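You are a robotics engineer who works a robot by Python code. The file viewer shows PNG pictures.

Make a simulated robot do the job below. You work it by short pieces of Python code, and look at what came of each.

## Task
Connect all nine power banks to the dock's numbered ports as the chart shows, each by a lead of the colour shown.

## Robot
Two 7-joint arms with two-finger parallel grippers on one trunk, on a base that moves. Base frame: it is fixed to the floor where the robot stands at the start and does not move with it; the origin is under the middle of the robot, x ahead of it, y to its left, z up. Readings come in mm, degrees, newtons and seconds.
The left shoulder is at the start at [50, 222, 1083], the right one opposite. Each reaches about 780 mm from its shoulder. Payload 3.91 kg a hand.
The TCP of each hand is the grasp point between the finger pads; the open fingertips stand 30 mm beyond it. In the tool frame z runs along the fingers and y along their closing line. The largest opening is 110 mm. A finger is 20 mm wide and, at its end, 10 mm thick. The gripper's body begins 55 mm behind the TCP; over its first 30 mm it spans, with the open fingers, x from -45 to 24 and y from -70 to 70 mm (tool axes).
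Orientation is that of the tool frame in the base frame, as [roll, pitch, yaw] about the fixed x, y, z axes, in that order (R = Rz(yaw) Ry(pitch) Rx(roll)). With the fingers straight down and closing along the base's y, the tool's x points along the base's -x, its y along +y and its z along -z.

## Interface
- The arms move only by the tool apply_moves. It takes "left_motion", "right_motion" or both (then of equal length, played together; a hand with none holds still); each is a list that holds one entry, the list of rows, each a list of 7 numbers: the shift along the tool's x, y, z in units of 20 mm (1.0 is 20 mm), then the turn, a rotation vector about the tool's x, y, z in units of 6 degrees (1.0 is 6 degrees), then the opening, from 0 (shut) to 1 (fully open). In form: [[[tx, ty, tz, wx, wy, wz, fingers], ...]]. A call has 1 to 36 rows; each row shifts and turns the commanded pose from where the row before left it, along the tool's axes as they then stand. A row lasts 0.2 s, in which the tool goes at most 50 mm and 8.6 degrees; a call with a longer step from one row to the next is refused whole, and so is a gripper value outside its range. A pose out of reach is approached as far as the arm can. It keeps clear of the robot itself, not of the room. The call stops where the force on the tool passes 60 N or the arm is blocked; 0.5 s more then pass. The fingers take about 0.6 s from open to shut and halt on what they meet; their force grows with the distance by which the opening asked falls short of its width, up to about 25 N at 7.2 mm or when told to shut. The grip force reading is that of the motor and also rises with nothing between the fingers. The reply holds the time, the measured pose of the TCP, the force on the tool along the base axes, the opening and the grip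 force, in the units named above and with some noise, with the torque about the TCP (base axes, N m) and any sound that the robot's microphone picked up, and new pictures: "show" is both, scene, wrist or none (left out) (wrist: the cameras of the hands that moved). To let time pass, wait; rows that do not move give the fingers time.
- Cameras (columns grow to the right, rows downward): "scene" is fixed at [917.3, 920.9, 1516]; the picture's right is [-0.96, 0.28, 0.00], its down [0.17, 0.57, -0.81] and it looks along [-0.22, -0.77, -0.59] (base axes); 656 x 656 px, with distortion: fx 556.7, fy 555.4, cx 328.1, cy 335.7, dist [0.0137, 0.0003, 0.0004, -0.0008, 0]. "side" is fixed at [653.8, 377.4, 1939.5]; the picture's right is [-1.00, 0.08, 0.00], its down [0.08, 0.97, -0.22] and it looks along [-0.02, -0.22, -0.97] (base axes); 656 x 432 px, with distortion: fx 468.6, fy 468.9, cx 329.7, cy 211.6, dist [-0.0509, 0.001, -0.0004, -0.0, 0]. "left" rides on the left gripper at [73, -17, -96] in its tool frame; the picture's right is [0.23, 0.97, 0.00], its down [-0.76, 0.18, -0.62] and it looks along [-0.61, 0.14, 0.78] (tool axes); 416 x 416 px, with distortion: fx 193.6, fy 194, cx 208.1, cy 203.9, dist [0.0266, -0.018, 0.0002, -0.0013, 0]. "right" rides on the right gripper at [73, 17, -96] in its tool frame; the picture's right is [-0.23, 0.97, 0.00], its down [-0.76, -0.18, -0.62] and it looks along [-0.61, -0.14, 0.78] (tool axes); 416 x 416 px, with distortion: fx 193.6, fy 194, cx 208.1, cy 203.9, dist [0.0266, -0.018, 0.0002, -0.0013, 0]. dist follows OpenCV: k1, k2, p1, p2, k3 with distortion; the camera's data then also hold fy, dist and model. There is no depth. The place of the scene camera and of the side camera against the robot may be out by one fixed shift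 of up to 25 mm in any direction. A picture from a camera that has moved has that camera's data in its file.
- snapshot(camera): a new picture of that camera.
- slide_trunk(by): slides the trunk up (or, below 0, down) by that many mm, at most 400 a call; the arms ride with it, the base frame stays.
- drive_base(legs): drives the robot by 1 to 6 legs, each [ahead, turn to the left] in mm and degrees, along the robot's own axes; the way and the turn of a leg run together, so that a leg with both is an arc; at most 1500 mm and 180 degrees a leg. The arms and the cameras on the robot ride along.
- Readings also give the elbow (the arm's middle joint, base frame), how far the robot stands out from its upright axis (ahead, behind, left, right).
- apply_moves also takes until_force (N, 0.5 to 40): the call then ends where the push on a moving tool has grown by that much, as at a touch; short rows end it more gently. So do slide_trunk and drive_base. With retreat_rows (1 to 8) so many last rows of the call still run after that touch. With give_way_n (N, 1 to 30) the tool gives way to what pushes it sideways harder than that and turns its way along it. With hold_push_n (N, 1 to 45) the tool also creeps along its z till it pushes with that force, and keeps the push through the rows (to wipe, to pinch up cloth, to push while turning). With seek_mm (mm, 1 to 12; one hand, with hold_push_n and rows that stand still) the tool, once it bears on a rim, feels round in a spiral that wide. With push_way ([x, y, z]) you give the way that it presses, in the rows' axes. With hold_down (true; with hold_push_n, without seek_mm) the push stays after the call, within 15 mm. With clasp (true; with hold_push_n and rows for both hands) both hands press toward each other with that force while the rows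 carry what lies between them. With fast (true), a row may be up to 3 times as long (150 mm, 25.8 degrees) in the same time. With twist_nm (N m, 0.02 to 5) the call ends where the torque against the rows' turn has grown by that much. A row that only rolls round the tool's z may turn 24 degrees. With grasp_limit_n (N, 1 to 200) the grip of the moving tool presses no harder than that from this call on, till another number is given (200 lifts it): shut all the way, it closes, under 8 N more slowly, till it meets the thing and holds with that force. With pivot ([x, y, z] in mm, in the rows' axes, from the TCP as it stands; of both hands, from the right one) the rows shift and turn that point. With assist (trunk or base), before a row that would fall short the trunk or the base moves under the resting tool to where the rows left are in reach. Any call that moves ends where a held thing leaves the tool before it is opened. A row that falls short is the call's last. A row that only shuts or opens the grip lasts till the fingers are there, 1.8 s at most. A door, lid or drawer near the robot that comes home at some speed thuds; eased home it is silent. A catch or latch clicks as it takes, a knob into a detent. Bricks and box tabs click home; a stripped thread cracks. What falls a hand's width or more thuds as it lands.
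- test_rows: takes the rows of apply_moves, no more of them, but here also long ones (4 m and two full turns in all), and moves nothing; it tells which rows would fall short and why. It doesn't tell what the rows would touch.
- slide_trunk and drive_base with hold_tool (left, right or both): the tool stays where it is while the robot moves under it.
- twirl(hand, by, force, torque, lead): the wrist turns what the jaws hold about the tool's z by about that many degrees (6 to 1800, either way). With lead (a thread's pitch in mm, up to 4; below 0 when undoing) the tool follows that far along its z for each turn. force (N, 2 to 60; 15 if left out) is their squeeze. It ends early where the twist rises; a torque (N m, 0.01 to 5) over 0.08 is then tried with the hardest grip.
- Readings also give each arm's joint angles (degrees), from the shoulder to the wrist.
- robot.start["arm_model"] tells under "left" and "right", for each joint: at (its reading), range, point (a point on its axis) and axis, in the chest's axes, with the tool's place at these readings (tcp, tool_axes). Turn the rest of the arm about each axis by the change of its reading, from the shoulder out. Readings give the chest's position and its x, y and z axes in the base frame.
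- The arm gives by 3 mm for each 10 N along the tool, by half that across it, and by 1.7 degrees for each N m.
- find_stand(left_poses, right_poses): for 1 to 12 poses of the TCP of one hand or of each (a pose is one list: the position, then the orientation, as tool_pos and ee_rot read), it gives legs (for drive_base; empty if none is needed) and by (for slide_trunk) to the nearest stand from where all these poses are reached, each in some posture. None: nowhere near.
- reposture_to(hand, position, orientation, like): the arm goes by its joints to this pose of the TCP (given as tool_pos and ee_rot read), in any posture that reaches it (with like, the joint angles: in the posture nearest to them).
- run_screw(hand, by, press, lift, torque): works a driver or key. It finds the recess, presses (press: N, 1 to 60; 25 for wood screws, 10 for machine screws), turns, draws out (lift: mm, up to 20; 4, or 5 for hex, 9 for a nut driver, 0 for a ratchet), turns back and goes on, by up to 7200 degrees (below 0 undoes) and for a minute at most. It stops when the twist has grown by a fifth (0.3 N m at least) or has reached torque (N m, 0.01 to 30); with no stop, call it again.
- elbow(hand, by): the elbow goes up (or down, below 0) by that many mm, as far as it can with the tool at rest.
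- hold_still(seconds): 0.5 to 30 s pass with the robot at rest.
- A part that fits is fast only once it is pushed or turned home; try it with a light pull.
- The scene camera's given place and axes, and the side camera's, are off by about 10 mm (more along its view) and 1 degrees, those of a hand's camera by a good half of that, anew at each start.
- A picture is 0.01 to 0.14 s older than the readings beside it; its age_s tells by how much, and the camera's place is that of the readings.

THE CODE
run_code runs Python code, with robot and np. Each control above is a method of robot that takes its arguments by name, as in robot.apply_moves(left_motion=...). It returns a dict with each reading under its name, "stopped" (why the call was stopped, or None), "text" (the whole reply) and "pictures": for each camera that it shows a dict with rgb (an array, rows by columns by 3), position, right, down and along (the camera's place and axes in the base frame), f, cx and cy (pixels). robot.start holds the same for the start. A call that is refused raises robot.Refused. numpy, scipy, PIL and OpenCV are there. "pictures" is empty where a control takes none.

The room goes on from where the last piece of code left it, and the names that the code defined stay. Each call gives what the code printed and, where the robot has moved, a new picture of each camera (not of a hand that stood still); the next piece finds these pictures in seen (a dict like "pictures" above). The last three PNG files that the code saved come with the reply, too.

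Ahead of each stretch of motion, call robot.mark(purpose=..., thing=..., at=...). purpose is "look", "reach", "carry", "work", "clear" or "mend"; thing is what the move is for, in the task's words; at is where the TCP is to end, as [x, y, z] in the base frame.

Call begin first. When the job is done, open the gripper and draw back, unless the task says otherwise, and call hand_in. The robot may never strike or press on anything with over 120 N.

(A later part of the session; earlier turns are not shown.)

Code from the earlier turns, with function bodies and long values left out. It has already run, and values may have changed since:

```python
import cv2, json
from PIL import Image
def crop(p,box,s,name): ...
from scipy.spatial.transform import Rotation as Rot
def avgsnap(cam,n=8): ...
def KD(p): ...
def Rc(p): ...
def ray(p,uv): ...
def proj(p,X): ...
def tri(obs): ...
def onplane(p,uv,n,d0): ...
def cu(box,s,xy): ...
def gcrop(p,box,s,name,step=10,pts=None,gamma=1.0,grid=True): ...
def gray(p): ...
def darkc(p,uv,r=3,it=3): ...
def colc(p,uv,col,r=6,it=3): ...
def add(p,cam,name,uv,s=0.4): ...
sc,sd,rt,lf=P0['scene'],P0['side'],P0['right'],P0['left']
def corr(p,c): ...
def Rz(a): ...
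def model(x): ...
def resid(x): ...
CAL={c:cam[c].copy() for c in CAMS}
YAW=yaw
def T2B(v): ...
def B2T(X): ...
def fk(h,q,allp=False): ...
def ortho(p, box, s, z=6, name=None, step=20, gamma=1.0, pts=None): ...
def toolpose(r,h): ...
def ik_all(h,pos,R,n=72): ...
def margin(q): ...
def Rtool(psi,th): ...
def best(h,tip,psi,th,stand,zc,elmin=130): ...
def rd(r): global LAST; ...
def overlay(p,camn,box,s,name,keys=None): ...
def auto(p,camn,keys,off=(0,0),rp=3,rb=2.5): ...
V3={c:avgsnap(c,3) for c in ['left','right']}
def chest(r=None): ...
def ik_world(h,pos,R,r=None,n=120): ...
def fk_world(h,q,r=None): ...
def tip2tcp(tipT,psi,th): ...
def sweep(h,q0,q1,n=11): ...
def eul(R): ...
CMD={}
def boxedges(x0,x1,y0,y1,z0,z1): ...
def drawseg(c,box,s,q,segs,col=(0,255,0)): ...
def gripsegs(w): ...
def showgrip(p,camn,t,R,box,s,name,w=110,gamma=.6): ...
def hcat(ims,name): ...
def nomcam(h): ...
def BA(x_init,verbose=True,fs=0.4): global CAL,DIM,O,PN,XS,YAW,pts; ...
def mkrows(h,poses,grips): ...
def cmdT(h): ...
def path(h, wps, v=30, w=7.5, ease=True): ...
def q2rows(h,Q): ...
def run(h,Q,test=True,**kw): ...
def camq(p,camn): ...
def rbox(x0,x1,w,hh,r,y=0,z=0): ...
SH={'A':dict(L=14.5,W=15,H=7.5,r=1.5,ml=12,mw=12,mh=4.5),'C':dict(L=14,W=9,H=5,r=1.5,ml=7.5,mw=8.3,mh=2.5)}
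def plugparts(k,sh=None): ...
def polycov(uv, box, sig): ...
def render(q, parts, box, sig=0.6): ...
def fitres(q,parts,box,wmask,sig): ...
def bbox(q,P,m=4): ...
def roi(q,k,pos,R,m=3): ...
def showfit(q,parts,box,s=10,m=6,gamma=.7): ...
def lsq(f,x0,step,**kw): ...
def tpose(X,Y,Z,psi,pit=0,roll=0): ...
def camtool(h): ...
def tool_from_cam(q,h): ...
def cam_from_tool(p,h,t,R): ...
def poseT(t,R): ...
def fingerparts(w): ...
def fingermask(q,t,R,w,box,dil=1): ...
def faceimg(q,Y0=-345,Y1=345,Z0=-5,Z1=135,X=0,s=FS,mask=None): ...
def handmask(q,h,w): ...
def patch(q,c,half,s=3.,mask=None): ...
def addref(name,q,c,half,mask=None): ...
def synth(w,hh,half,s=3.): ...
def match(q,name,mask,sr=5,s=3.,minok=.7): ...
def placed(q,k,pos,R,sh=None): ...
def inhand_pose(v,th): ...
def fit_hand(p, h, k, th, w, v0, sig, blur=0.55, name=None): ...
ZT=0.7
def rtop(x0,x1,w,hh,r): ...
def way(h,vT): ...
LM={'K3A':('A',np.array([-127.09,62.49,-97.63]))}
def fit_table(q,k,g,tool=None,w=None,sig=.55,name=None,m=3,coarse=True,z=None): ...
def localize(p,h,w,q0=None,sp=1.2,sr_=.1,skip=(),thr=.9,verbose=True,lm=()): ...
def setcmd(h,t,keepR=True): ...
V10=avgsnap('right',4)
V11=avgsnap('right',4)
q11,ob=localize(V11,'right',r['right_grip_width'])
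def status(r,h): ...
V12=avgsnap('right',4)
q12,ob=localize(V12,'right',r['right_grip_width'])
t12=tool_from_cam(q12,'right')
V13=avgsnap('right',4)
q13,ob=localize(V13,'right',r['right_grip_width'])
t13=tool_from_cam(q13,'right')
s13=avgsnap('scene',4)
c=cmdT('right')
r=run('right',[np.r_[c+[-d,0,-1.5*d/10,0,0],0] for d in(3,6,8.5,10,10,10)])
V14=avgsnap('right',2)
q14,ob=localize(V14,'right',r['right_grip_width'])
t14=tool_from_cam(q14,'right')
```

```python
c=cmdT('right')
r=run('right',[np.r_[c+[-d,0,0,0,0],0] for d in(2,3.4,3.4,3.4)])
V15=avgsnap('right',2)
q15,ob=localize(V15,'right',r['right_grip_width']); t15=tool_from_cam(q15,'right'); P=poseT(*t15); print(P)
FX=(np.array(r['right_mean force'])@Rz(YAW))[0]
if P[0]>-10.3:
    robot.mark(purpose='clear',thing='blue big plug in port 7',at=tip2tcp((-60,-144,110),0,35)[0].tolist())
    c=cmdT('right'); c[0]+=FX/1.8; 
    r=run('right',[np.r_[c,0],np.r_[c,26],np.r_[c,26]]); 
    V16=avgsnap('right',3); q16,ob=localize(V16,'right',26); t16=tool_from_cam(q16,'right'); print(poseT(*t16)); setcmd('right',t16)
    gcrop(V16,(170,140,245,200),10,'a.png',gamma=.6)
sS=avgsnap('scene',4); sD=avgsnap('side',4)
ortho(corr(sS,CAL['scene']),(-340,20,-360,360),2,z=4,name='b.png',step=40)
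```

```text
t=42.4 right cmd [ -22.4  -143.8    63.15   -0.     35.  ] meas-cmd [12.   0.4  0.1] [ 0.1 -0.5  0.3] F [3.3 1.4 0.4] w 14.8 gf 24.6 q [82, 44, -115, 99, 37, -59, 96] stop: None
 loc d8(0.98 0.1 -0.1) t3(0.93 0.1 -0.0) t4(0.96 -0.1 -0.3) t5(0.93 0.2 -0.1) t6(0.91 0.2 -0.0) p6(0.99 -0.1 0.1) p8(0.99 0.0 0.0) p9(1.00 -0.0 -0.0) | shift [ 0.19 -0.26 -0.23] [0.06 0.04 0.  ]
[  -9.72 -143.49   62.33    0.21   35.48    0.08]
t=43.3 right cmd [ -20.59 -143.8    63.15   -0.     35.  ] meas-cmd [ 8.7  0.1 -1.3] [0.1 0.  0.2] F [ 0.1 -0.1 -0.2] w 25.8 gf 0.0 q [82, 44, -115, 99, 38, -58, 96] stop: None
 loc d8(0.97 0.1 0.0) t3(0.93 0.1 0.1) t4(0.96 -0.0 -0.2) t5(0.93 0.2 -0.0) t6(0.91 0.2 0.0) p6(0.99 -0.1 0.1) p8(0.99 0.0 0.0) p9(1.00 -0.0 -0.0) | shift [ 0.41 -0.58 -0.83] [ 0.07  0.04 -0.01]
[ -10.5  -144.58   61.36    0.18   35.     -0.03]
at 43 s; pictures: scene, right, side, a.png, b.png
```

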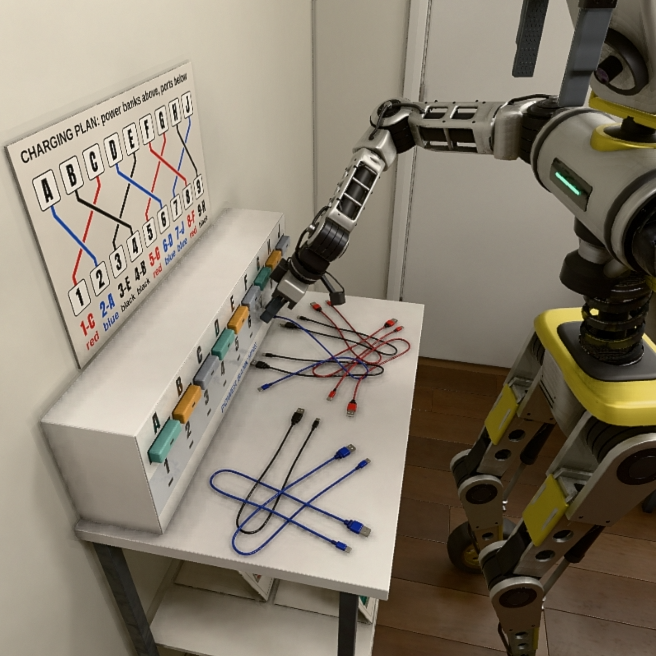

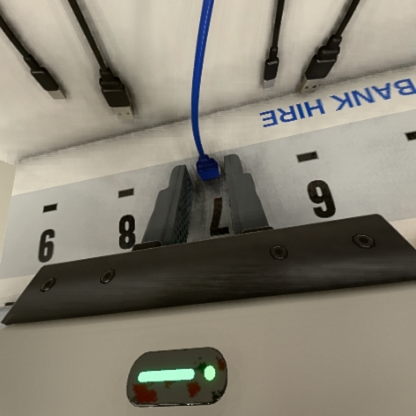

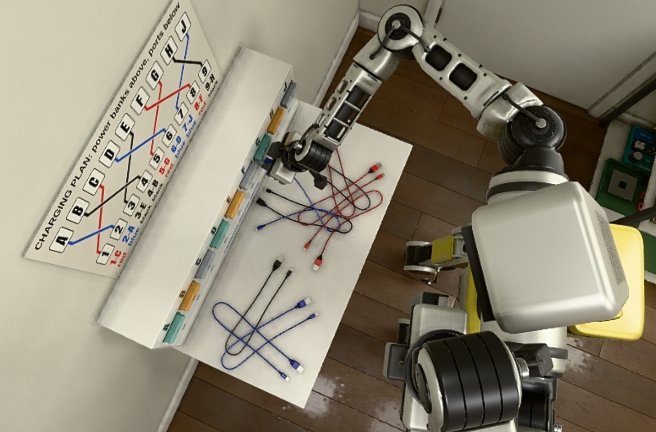

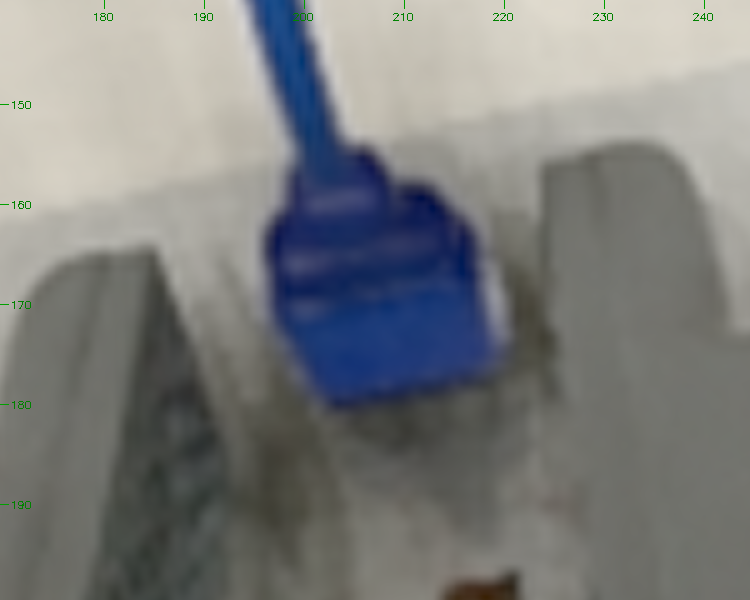

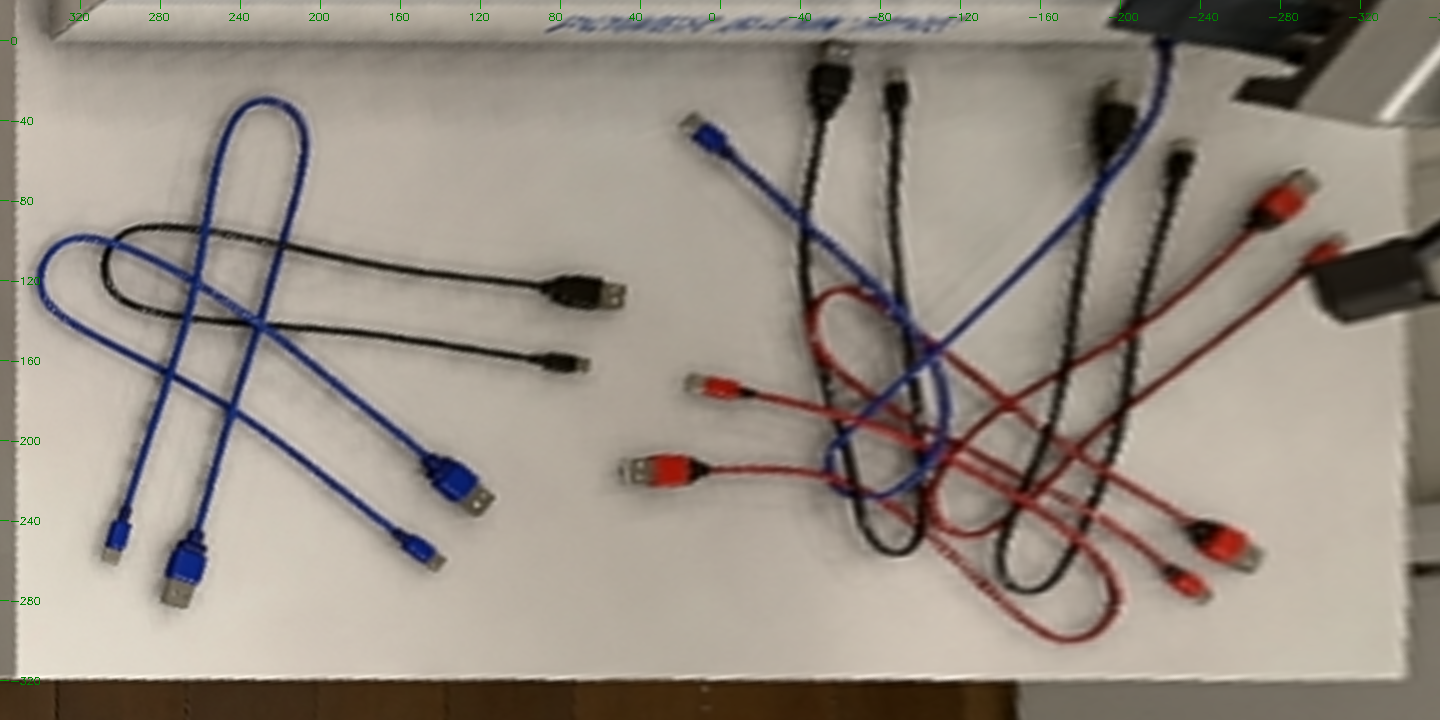

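```python
sS=avgsnap('scene',10); sD=avgsnap('side',6)
gcrop(sS,(300,315,420,400),12,'a.png',gamma=.75)
gcrop(sc,(305,315,420,410),12,'b.png',gamma=.75)
gcrop(V3['right'],(135,0,245,90),12,'c.png',gamma=.75)
```

```text
at 43 s; pictures: a.png, b.png, c.png
```

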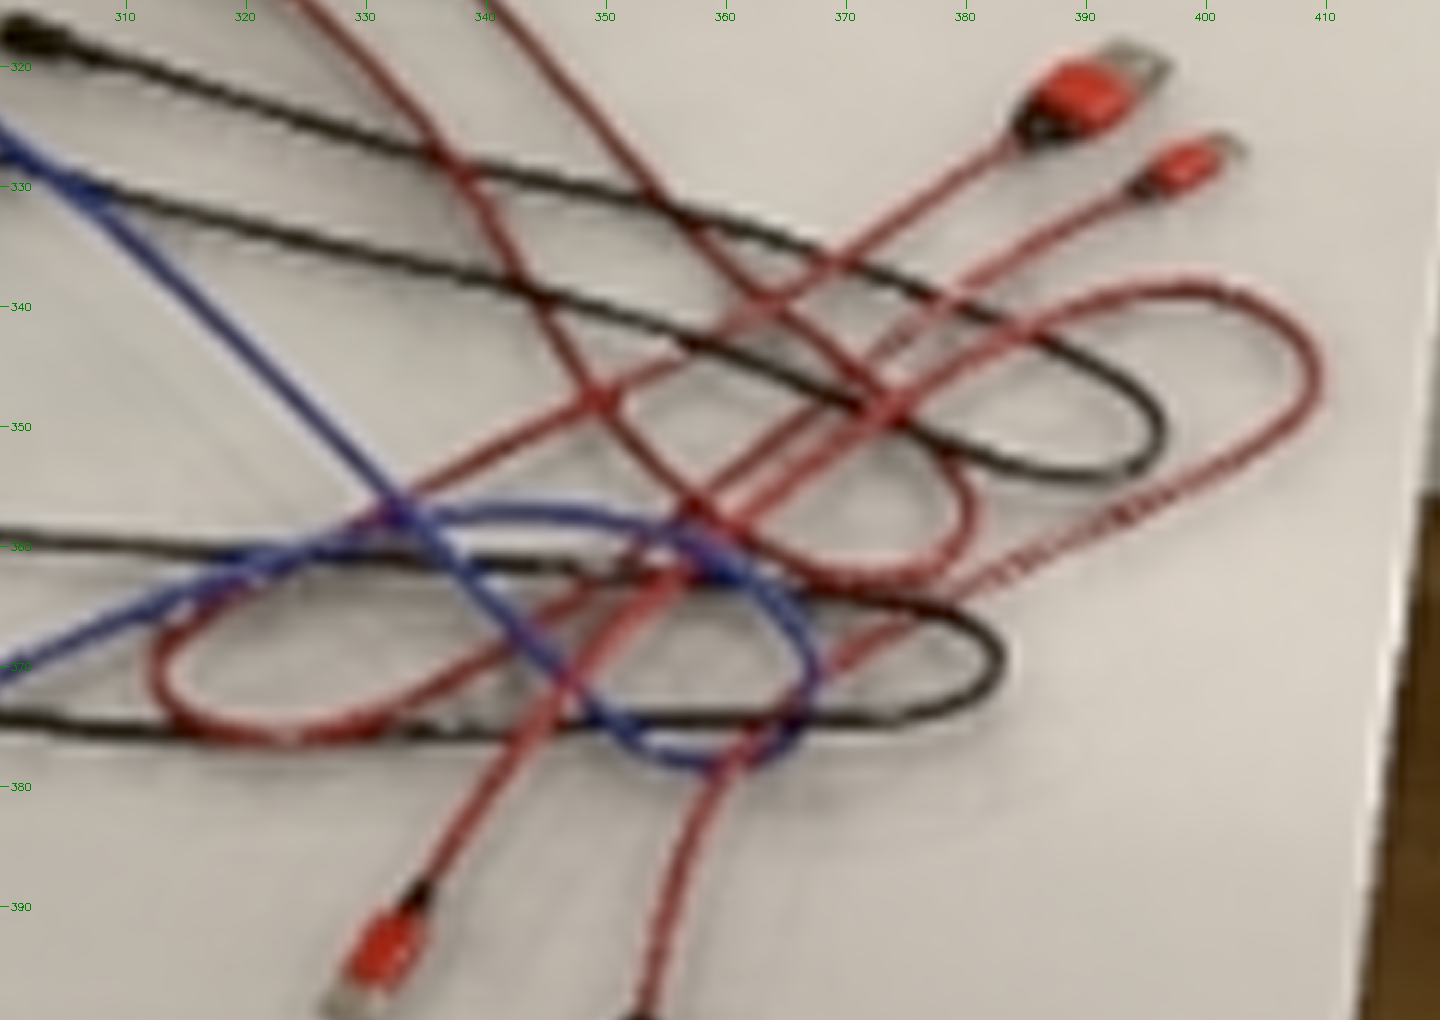

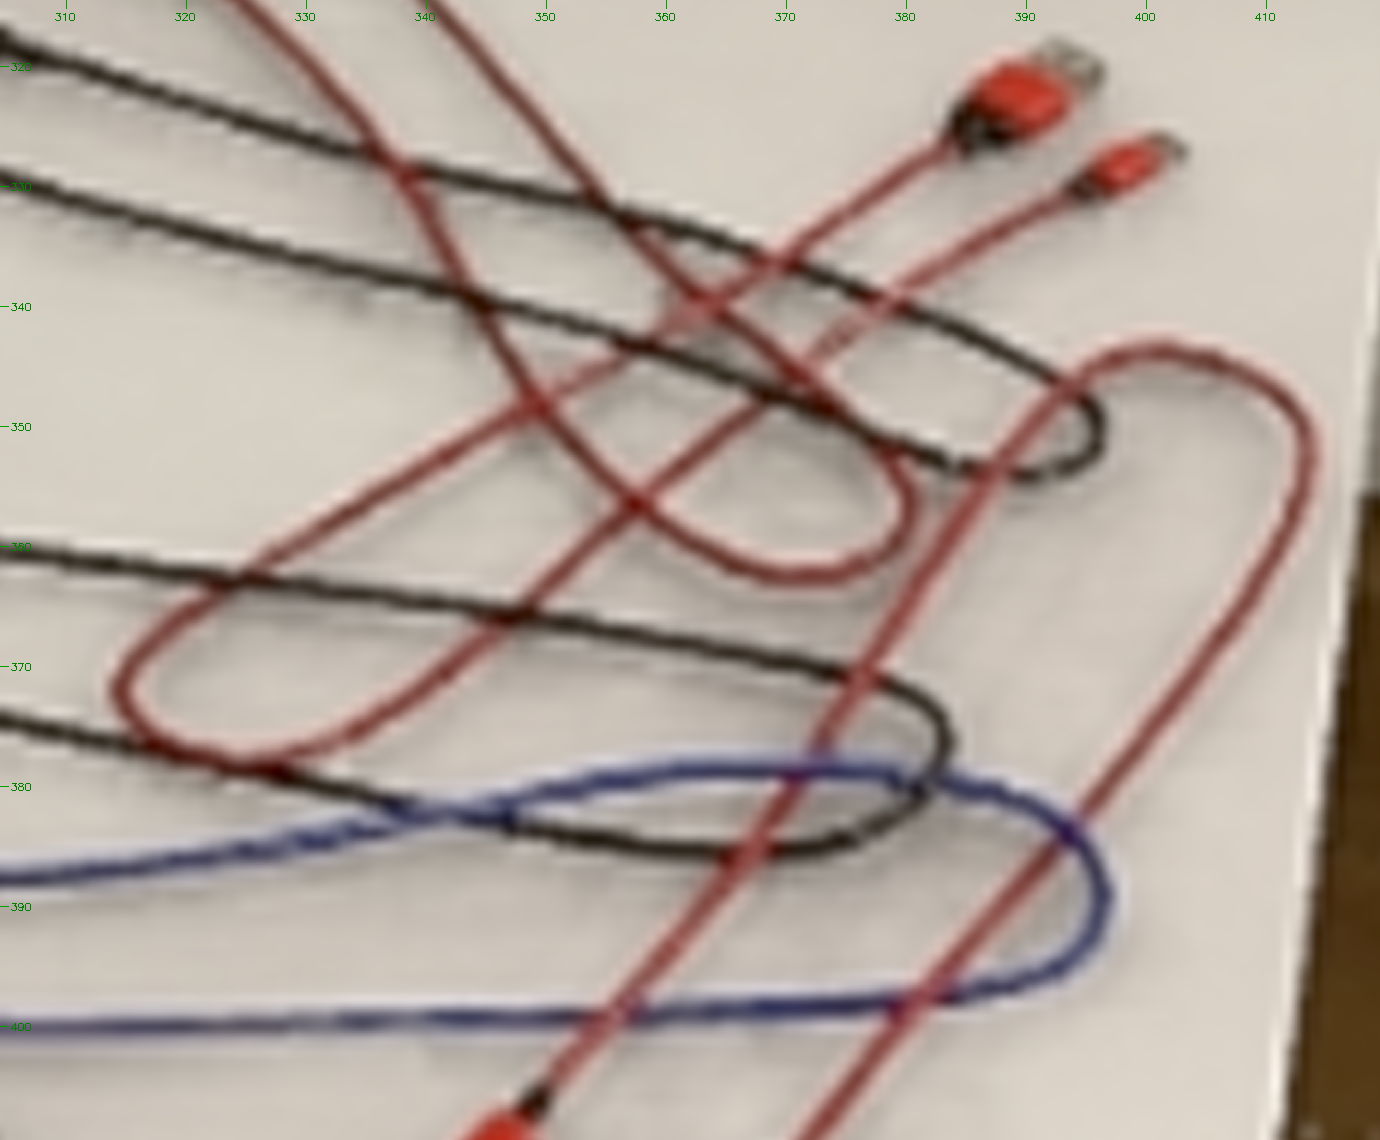

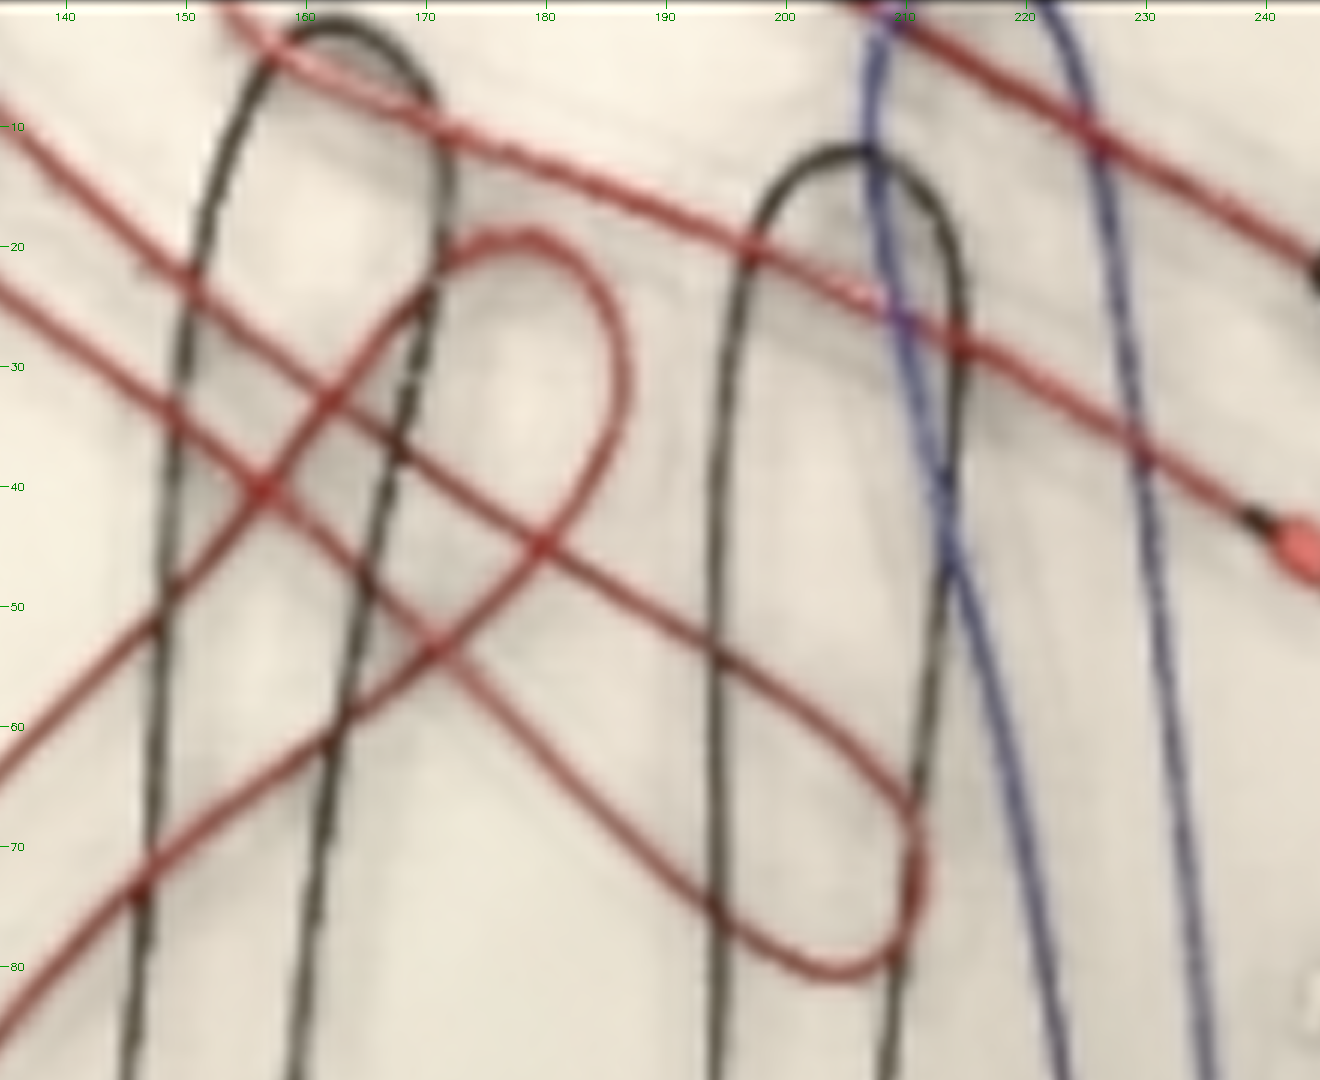

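```python
def fit_port(q,k,g,sig,tool=None,w=None,blur=.55,m=3):
    g=np.array(g,float); sig=np.array(sig,float); x=g.copy()
    def parts(x):
        pos,R=tpose(x[0],x[1],x[2],x[3],x[4]); sh=dict(SH[k]); sh['ml']=max(0.3,(0 if k=='A' else -16)-x[0]); return placed(q,k,pos,R,sh)
    P=np.vstack([p for l,p in parts(x) if l!='cable']); box=bbox(q,P,m+1)
    mk=cv2.dilate((polycov(proj(q,P),box,0)[::2,::2]>0).astype(np.uint8),np.ones((2*m+1,2*m+1),np.uint8))
    if tool is not None: mk=mk*(1-fingermask(q,*tool,w,box,1))
    s=lsq(lambda x:np.r_[fitres(q,parts(x),box,mk,blur)/25,(x-g)/sig],x,[.1,.1,.1,.3,.3],loss='soft_l1')
    return s.x,showfit(q,parts(s.x),box,12)
a=fit_port(q16,'A',[-1,-144,60,0,0],[3,1,.02,.5,.02],t16,25.8); print(a[0])
b=fit_port(q16,'A',[-1,-144,60,0,0],[3,1,1,.5,.02],t16,25.8); print(b[0])
hcat([a[1],b[1]],'a.png')
for V,q in ((V11,q11),(V12,q12),(V13,q13),(V16,q16)):
    g=np.asarray(V['f32']); print([g[v,209].round().astype(int).tolist() for v in range(175,184)])
    print(np.round([proj(q,T2B([0,-144,z]))[1] for z in(62.25,62.8,63.25)],2), proj(q,T2B([0,-144,62.8]))[0])
```

```text
[  -2.48 -143.96   60.     -0.25   -0.  ]
[  -3.45 -143.86   60.58   -0.33   -0.  ]
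[[8, 18, 57], [18, 22, 51], [40, 41, 52], [54, 52, 48], [33, 30, 21], [19, 17, 8], [22, 21, 14], [27, 27, 21], [25, 26, 20]]
[179.01 179.64 180.15] 210.2955473862362
[[8, 18, 59], [17, 24, 55], [33, 37, 52], [24, 24, 26], [16, 15, 12], [20, 20, 15], [23, 23, 18], [24, 24, 19], [23, 23, 19]]
[178.01 178.64 179.16] 209.52095053708652
[[7, 18, 60], [11, 19, 54], [14, 18, 39], [14, 16, 22], [23, 23, 21], [24, 24, 20], [22, 22, 18], [18, 20, 17], [16, 17, 14]]
[176.92 177.56 178.08] 209.013721858401
[[7, 22, 74], [8, 21, 74], [9, 21, 70], [10, 18, 55], [8, 12, 32], [16, 18, 23], [22, 23, 22], [26, 26, 23], [27, 28, 24]]
[178.43 179.07 179.6 ] 210.78516000839483
at 43 s; pictures: a.png
```

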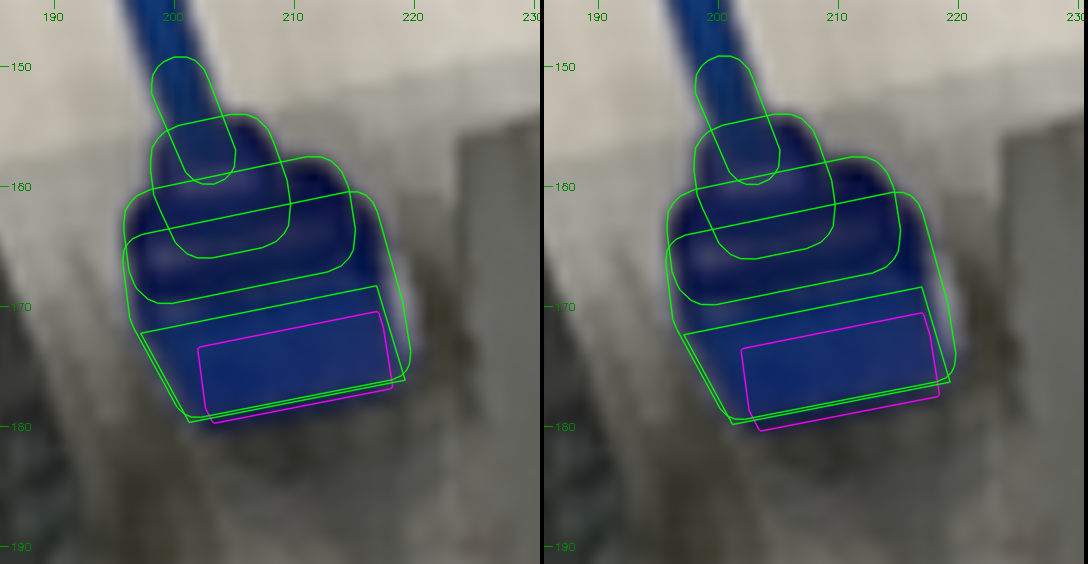

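```python
robot.mark(purpose='work',thing='press blue big plug home in port 7',at=tip2tcp((-9.5,-143.6,62.6),0,35)[0].tolist())
g=[-10.5,-143.6,62.6,0,35]
r=run('right',[g+[20],g+[0]])
Va=avgsnap('right',3); qa,_=localize(Va,'right',14.8,verbose=False); print(poseT(*tool_from_cam(qa,'right')))
r=run('right',[[-10.5+d,-143.6,62.6+.13*d,0,35,0] for d in(3,6,9,11,13,15,15,15,15)])
Vb=avgsnap('right',3); qb,_=localize(Vb,'right',14.8,verbose=False); print(poseT(*tool_from_cam(qb,'right')))
hcat([gcrop(Va,(180,145,235,200),9,None,gamma=.6),gcrop(Vb,(180,145,235,200),9,None,gamma=.6)],'a.png')
```

```text
t=44.3 right cmd [ -10.5 -143.6   62.6   -0.    35. ] meas-cmd [-0.8  0.1 -0. ] [-0.2  0.1  0. ] F [ 0.7 -2.2  0.5] w 15.1 gf 25.1 q [82, 44, -115, 99, 38, -59, 96] stop: None
[ -10.56 -143.73   62.15   -0.04   34.88   -0.19]
t=46.2 right cmd [   4.5  -143.6    64.55   -0.     35.  ] meas-cmd [-14.7  -0.5  -1.7] [-0.3  1.8 -0. ] F [-25.7  -5.7  -0.2] w 15.1 gf 25.3 q [83, 43, -114, 98, 42, -58, 93] stop: None
  > heard: snap
[  -9.74 -143.43   62.57    0.04   33.2    -0.29]
at 46 s; pictures: scene, right, side, a.png
```

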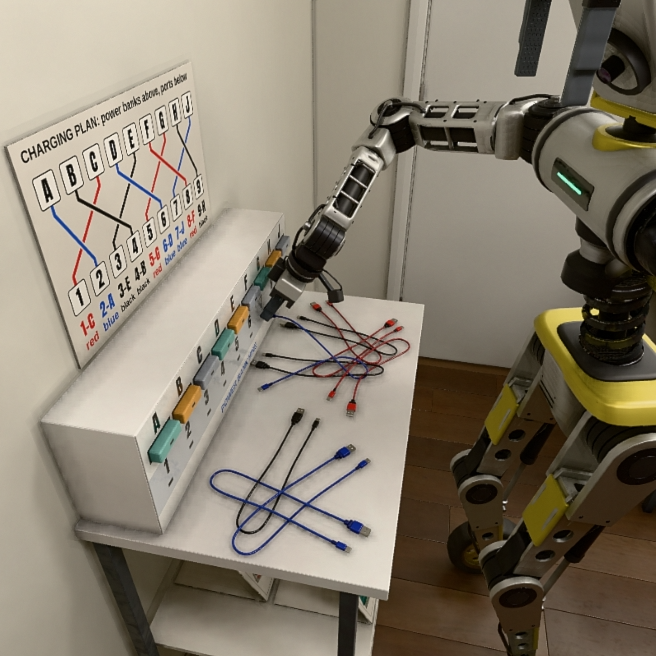

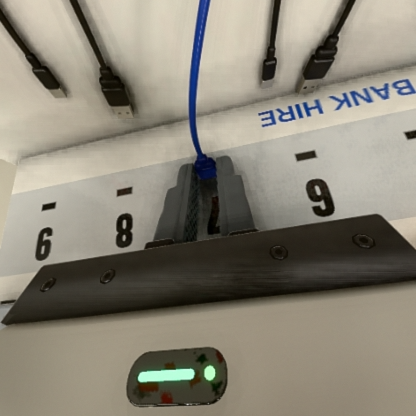

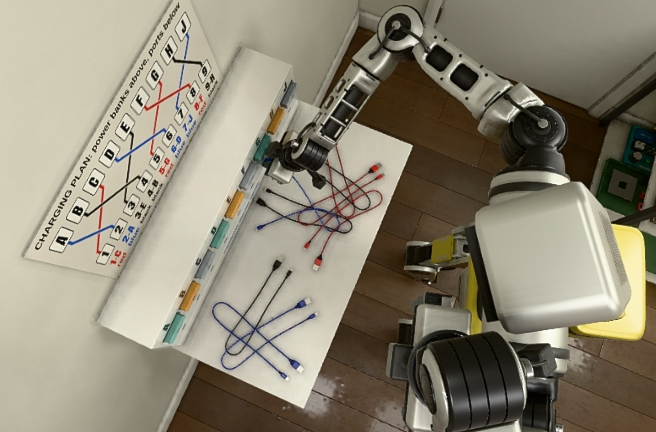

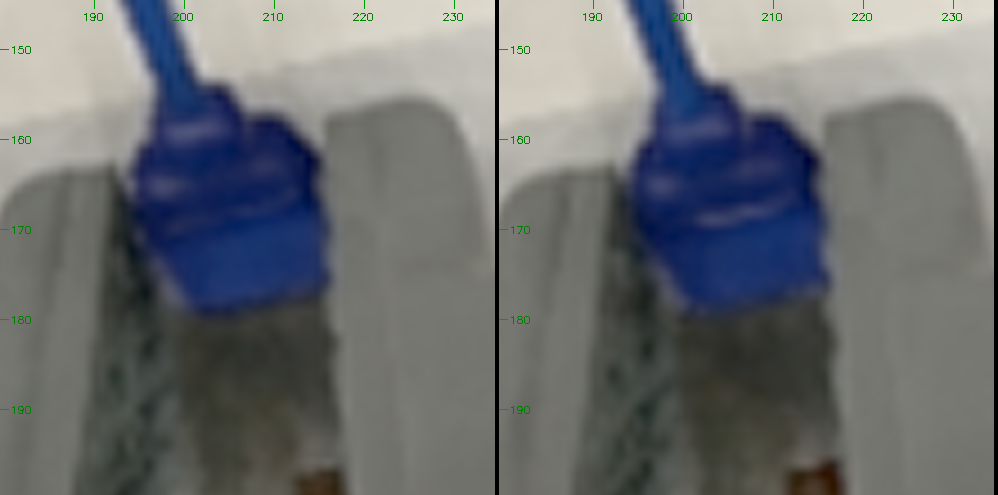

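```python
r=run('right',[[x,-143.6,z,0,35,0] for x,z in((0,63.9),(-5,63.3),(-9.5,62.7),(-11.5,62.6),(-12.3,62.6),(-12.3,62.6),(-12.3,62.6))])
Vc=avgsnap('right',3); qc,_=localize(Vc,'right',14.8,verbose=False); print(poseT(*tool_from_cam(qc,'right')))
hcat([gcrop(Va,(180,145,235,200),9,None,gamma=.6),gcrop(Vc,(180,145,235,200),9,None,gamma=.6)],'a.png')
print(fit_port(qc,'A',[-1,-144,60,0,0],[3,1,.02,.5,.02],tool_from_cam(qc,'right'),15.1)[0],fit_port(qa,'A',[-1,-144,60,0,0],[3,1,.02,.5,.02],tool_from_cam(qa,'right'),15.1)[0])
```

```text
t=47.7 right cmd [ -12.3 -143.6   62.6   -0.    35. ] meas-cmd [3.1 0.4 1.4] [-0.3 -0.  -0.2] F [ 5.3 -2.8 -2.9] w 15.1 gf 25.4 q [82, 43, -115, 99, 38, -59, 96] stop: None
[  -9.75 -143.33   62.14   -0.16   34.98   -0.27]
[  -1.64 -143.63   60.      0.15    0.  ] [  -2.35 -143.9    60.      0.79    0.  ]
at 48 s; pictures: scene, left, side, a.png
```

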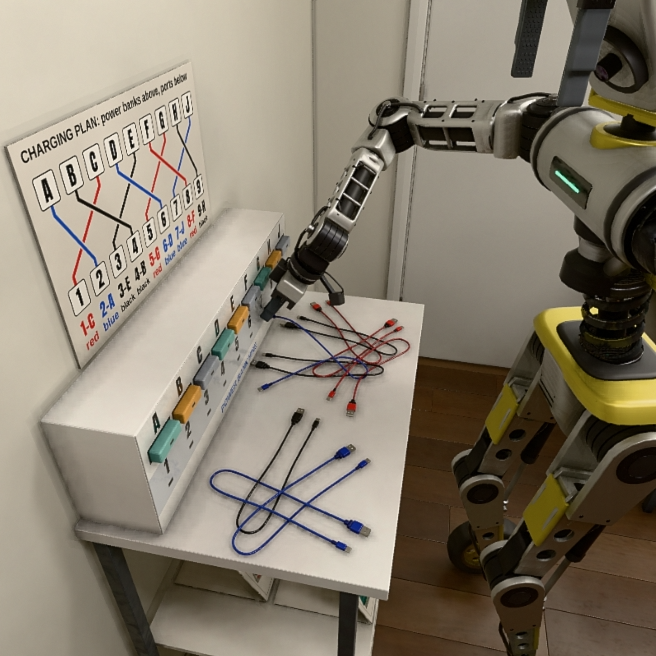

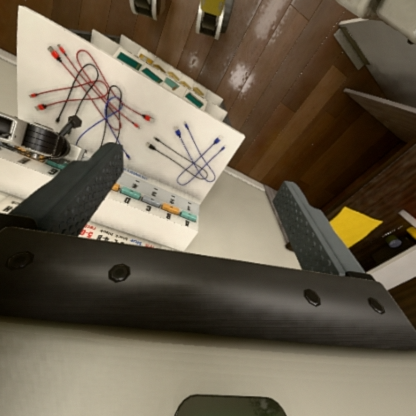

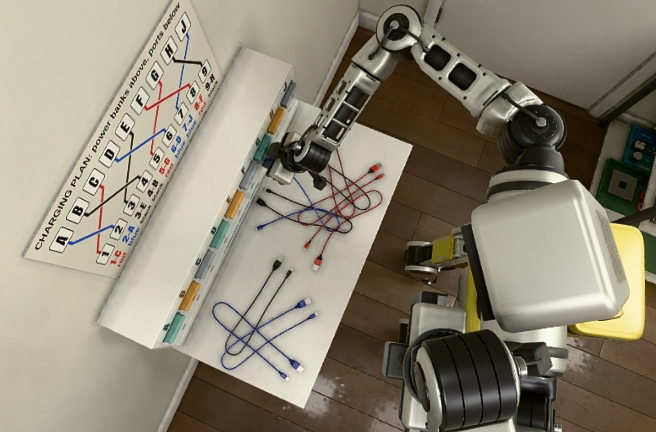

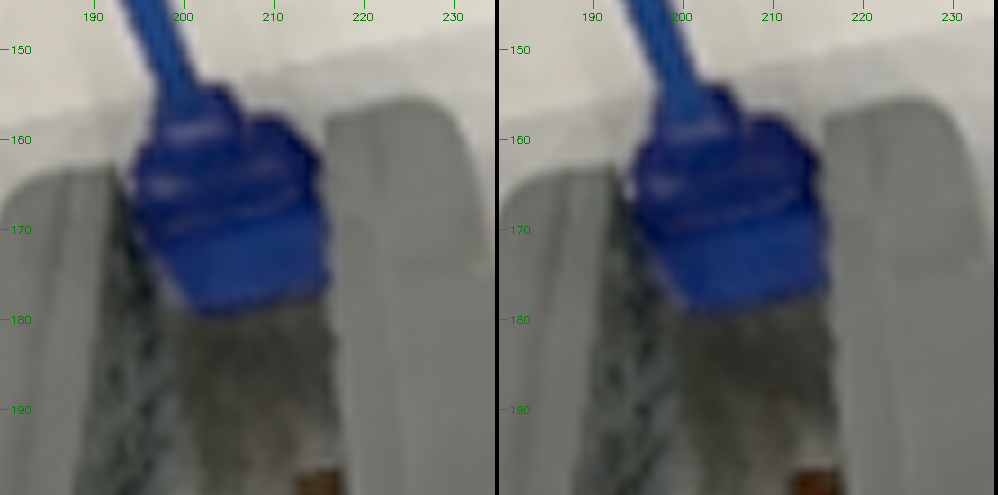

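```python
g=[-11.3,-143.9,62.5,0,35]
r=run('right',[[-10,-143.9,62.5,0,35,0],[-10,-143.9,62.5,0,35,20],g+[20],g+[20],g+[0]])
Vd=avgsnap('right',3); qd,_=localize(Vd,'right',14.8,verbose=False); print(poseT(*tool_from_cam(qd,'right')))
r=run('right',[[-11.3+d,-143.9+.1*d,62.5+.13*d,0,35,0] for d in(4,8,11,13,13,13)])
Ve=avgsnap('right',3); qe,_=localize(Ve,'right',14.8,verbose=False); print(poseT(*tool_from_cam(qe,'right')))
hcat([gcrop(Vd,(180,145,235,200),9,None,gamma=.6),gcrop(Ve,(180,145,235,200),9,None,gamma=.6)],'a.png')
for V in (V10,Va,Vd,Ve): print(fit_hand(V,'right','A',35,15,[9.3,-.4,-3.1,0,0],[3,.1,.02,.02,.1])[0])
```

```text
t=49.8 right cmd [ -11.3 -143.9   62.5   -0.    35. ] meas-cmd [-0.6  2.6  2.9] [-0.2 -0.3 -0. ] F [ 0.1 -0.2  0.3] w 15.0 gf 25.3 q [82, 43, -115, 99, 38, -59, 96] stop: None
[ -11.78 -142.51   64.55   -0.11   35.19   -0.25]
t=51.1 right cmd [   1.7  -142.6    64.19   -0.     35.  ] meas-cmd [-11.7   0.8   1.2] [-0.6  1.5 -0.3] F [-21.6  -5.5   6. ] w 14.9 gf 25.0 q [83, 43, -114, 98, 41, -59, 94] stop: None
[ -10.21 -142.84   64.29   -0.28   33.6    -0.61]
[ 8.99 -0.6  -3.1  -0.    0.02]
[10.57 -0.4  -3.1   0.    0.  ]
[ 8.4  -0.28 -3.1   0.   -0.03]
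[ 8.94 -0.38 -3.1   0.   -0.01]
at 51 s; pictures: scene, left, side, a.png
```

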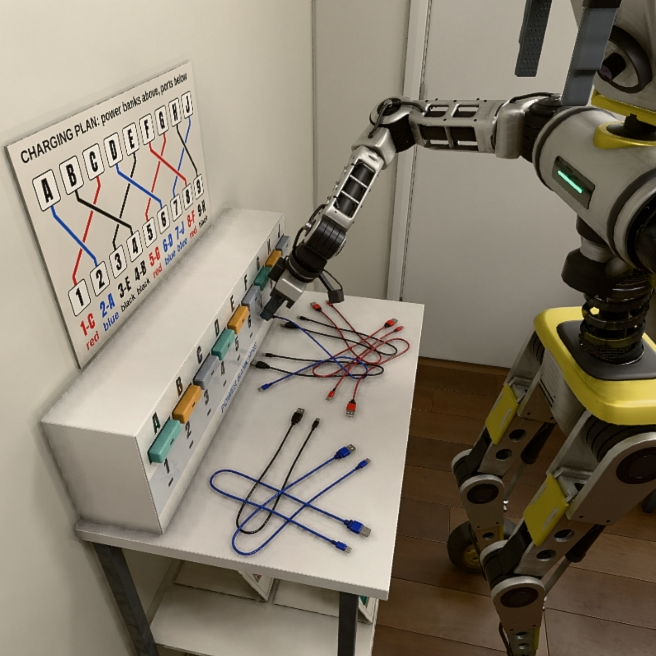

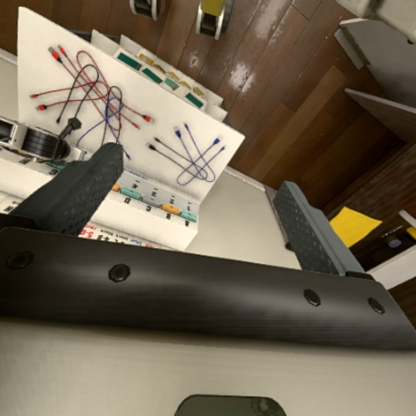

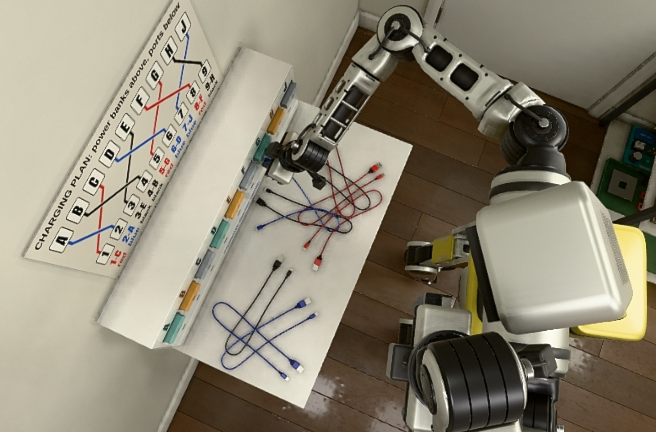

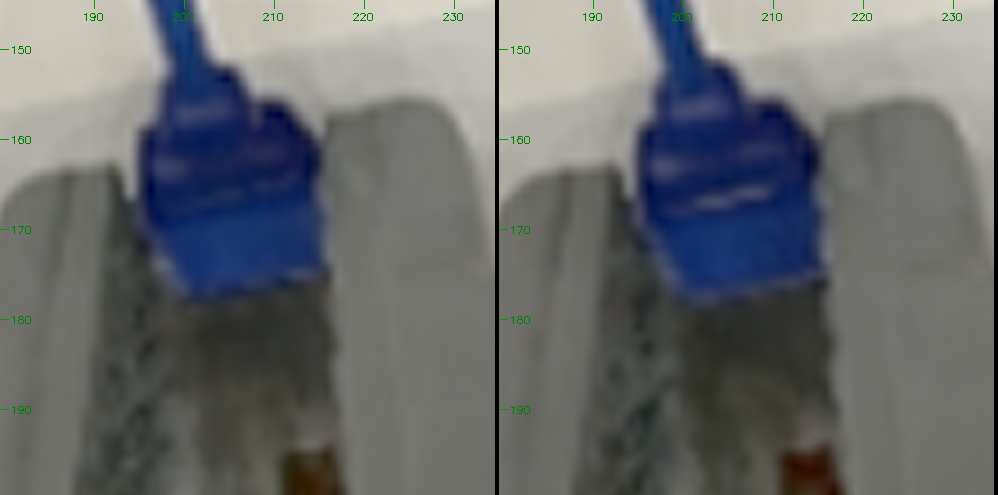

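```python
ims=[]
for nm,q,w in (('13',q13,15),('16',q16,25.8),('a',qa,15),('b',qb,15),('c',qc,15),('d',qd,15),('e',qe,15)):
    t=tool_from_cam(q,'right'); a=fit_port(q,'A',[-1,-144,60,0,0],[3,1,.02,2,.02],t,w)[0]; b=fit_port(q,'A',[-1,-144,60,0,0],[3,1,.02,2,3],t,w)[0]; print(nm,a,b)
    im,_=faceimg(q,-164,-124,45,72,-8,9); ims.append((255*(np.clip(im,0,255)/255)**.55).astype(np.uint8))
Image.fromarray(np.vstack([np.hstack(ims[:4]),np.hstack(ims[4:]+[ims[0]*0])])).save('a.png')
```

```text
13 [  -1.46 -143.87   60.      0.11    0.  ] [  -2.78 -143.86   60.     -0.42    2.33]
16 [  -2.49 -143.98   60.     -0.31   -0.  ] [  -1.66 -144.03   60.     -0.08   -1.46]
a [  -2.35 -143.76   60.      1.11    0.  ] [  -3.16 -143.82   60.      0.61    1.44]
b [  -0.54 -143.74   60.      0.71    0.  ] [  -1.66 -143.79   60.      0.12    2.04]
c [  -1.64 -143.57   60.      0.29    0.  ] [  -2.35 -143.57   60.     -0.02    1.23]
d [  -1.88 -143.44   60.     -2.     -0.  ] [  -1.39 -143.44   60.     -1.81   -0.84]
e [  -0.82 -143.6    60.     -1.29   -0.  ] [  -0.43 -143.61   60.     -1.15   -0.72]
at 51 s; pictures: a.png
```

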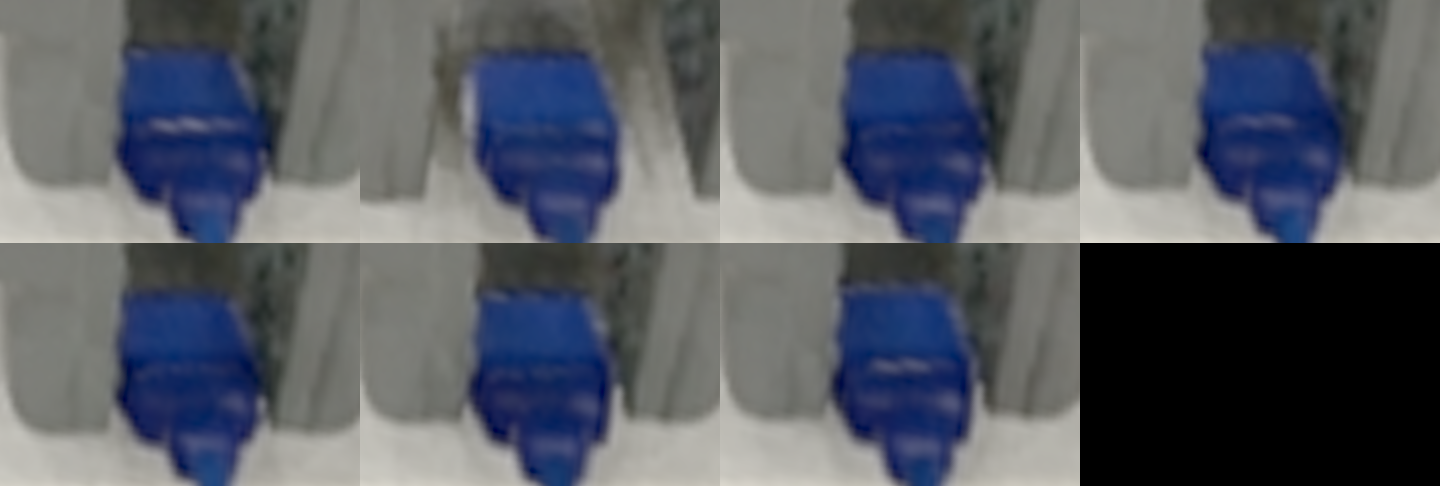

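```python
PLG={'B3C':(-257,305,166),'B3A':(-273,272,166),'B2A':(-227,128,-128),'B2C':(-259,146,-125),'K3A':(-127,62.5,-97.6),'K3C':(-162,72.8,-98),
'R3A':(-215,33,90),'R3C':(-172,8,80),'B1C':(-43,12,48),'K2A':(-11,-55,-5),'K2C':(-20,-88,-2),'K1A':(-33,-198,-13),'K1C':(-56,-231,-14),
'R1A':(-76,-286,-47),'R1C':(-104,-307,-52),'R2A':(-257,-257,-120),'R2C':(-276,-240,-124)}
def fixedviews(n=4):
    global FSC,FSD
    FSC=corr(avgsnap('scene',n),CAL['scene']); FSD=corr(avgsnap('side',n),CAL['side'])
def survey(names,cams=('scene','side'),name='a.png'):
    ims=[]
    for n in names:
        k=n[2]; qs=[{'scene':FSC,'side':FSD}[c] for c in cams]; x=np.array(PLG[n],float); z=ZT+SH[k]['H']/2
        for it,sg in enumerate((1.3,.55)):
            ros=[roi(q,k,*tpose(x[0],x[1],z,x[2]),m=4-2*it) for q in qs]; qq=[dict(q) for q in qs]
            if it==0:
                for q in qq: q['f32']=cv2.GaussianBlur(q['f32'],(0,0),1.15)
            f=lambda x:np.concatenate([fitres(q,placed(q,k,*tpose(x[0],x[1],z,x[2])),*ro,sg) for q,ro in zip(qq,ros)])
            s=lsq(f,x,[.2,.2,.7],loss='soft_l1',f_scale=15); x=s.x
        PLG[n]=x; LM[n]=(k,x); print(n,x.round(1),'rms %.0f'%np.sqrt((s.fun**2).mean()))
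        for q,ro in zip(qs,ros):
            u=proj(q,T2B([x[0]-7*np.cos(np.radians(x[2])),x[1]-7*np.sin(np.radians(x[2])),z])).astype(int)
            ims.append(showfit(q,placed(q,k,*tpose(x[0],x[1],z,x[2])),(u[0]-12,u[1]-12,u[0]+12,u[1]+12),7))
    while len(ims)%6 and len(ims)>6: ims.append(ims[0]*0)
    Image.fromarray(np.vstack([np.hstack(ims[i:i+6]) for i in range(0,len(ims),6)])).save(name)
def fdir(psi): return np.array([np.cos(np.radians(psi)),np.sin(np.radians(psi)),0])
def zdir(psi,th): return Rtool(psi,th)[:,2]
AH={'A':10.9,'C':12.6}; TH={'A':35,'C':7}; OPEN={'A':26,'C':19}
def zc(h,th): return ZT+10*np.sin(np.radians(th))+ZOFF[h]
ZOFF={'right':.6,'left':.6}
def grasp_of(h,n,th=None,back=0,a=None):
    k=n[2]; th=TH[k] if th is None else th; x=PLG[n]
    p=np.array([x[0],x[1],zc(h,th)])-fdir(x[2])*(a or AH[k])-zdir(x[2],th)*back
    return np.r_[p,x[2],th]
def mark(purpose,thing,g): robot.mark(purpose=purpose,thing=thing,at=tip2tcp(g[:3],g[3],g[4])[0].round(1).tolist())
def look(h,n=3,lm=(),verbose=True,loaded=False,**kw):
    p=avgsnap(h,n); w=LAST[h+'_grip_width']; t1=tool_from_cam(corr(p,CAL[h]),h); t2=toolpose(LAST,h)
    R=Rot.from_matrix([t1[1],t2[1]]).mean().as_matrix(); q0=cam_from_tool(p,h,(t1[0]+t2[0])/2,R)
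    q,ob=localize(p,h,w,q0=q0,lm=lm,verbose=verbose,**kw); t=tool_from_cam(q,h)
    if verbose: print('  tool',poseT(*t),'cmd',cmdT(h))
    return q,t,poseT(*t),ob
fixedviews(); survey(['R1A','R1C','K1A','K1C'],('scene',))
g=grasp_of('right','R1A',back=22); print(g)
mark('clear','blue big plug in port 7',[-45,-146,110,0,35])
r=run('right',[[-3,-143,63.5,0,35,0],[-8,-143.6,62.8,0,35,0],[-11,-143.9,62.5,0,35,0],[-11,-143.9,62.5,0,35,26]])
mark('reach','red lead for 8-F, big plug',g)
r=run('right',path('right',[[-42,-146,102,-3,35,26],[-95,-215,85,-30,35,26],np.r_[grasp_of('right','R1A',back=45),26],np.r_[g,26]]))
q,t,P,ob=look('right',lm=['R1A','K1C'])
a=fit_table(q,'A',PLG['R1A'],t,26,name='b.png'); print(a[:2])
```

```text
R1A [ -77.1 -283.6  -47.2] rms 11
R1C [-102.2 -314.8  -42.6] rms 31
K1A [ -33.8 -201.5  -18. ] rms 17
K1C [ -55.7 -231.   -10.7] rms 12
[ -93.1  -266.29   25.06  -47.21   35.  ]
t=52.2 right cmd [ -11.  -143.9   62.5   -0.    35. ] meas-cmd [-0.2  1.   0.9] [-0.3  0.1  0.1] F [0.1 0.  1. ] w 25.7 gf 0.1 q [82, 44, -114, 99, 38, -59, 95] stop: None
t=54.8 right cmd [ -93.1  -266.29   25.06  -47.21   35.  ] meas-cmd [-0.7  0.   1.1] [-0.1 -0.3  0.2] F [-0.1  0.  -0.1] w 25.7 gf 0.1 q [73, 50, -112, 106, 39, -84, 136] stop: None
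 loc p8(0.99 -0.1 0.1) R1A(1.00 0.0 -0.0) K1C(1.00 0.6 -0.6) | shift [ 1.24  1.07 -1.01] [ 0.04 -0.02  0.11]
  tool [ -92.61 -264.94   25.19  -47.16   35.27    0.25] cmd [ -93.1  -266.29   25.06  -47.21   35.  ]
(array([ -77.37, -283.78,  -49.21]), np.float64(14.39276914369148))
at 55 s; pictures: scene, right, side, a.png, b.png
```

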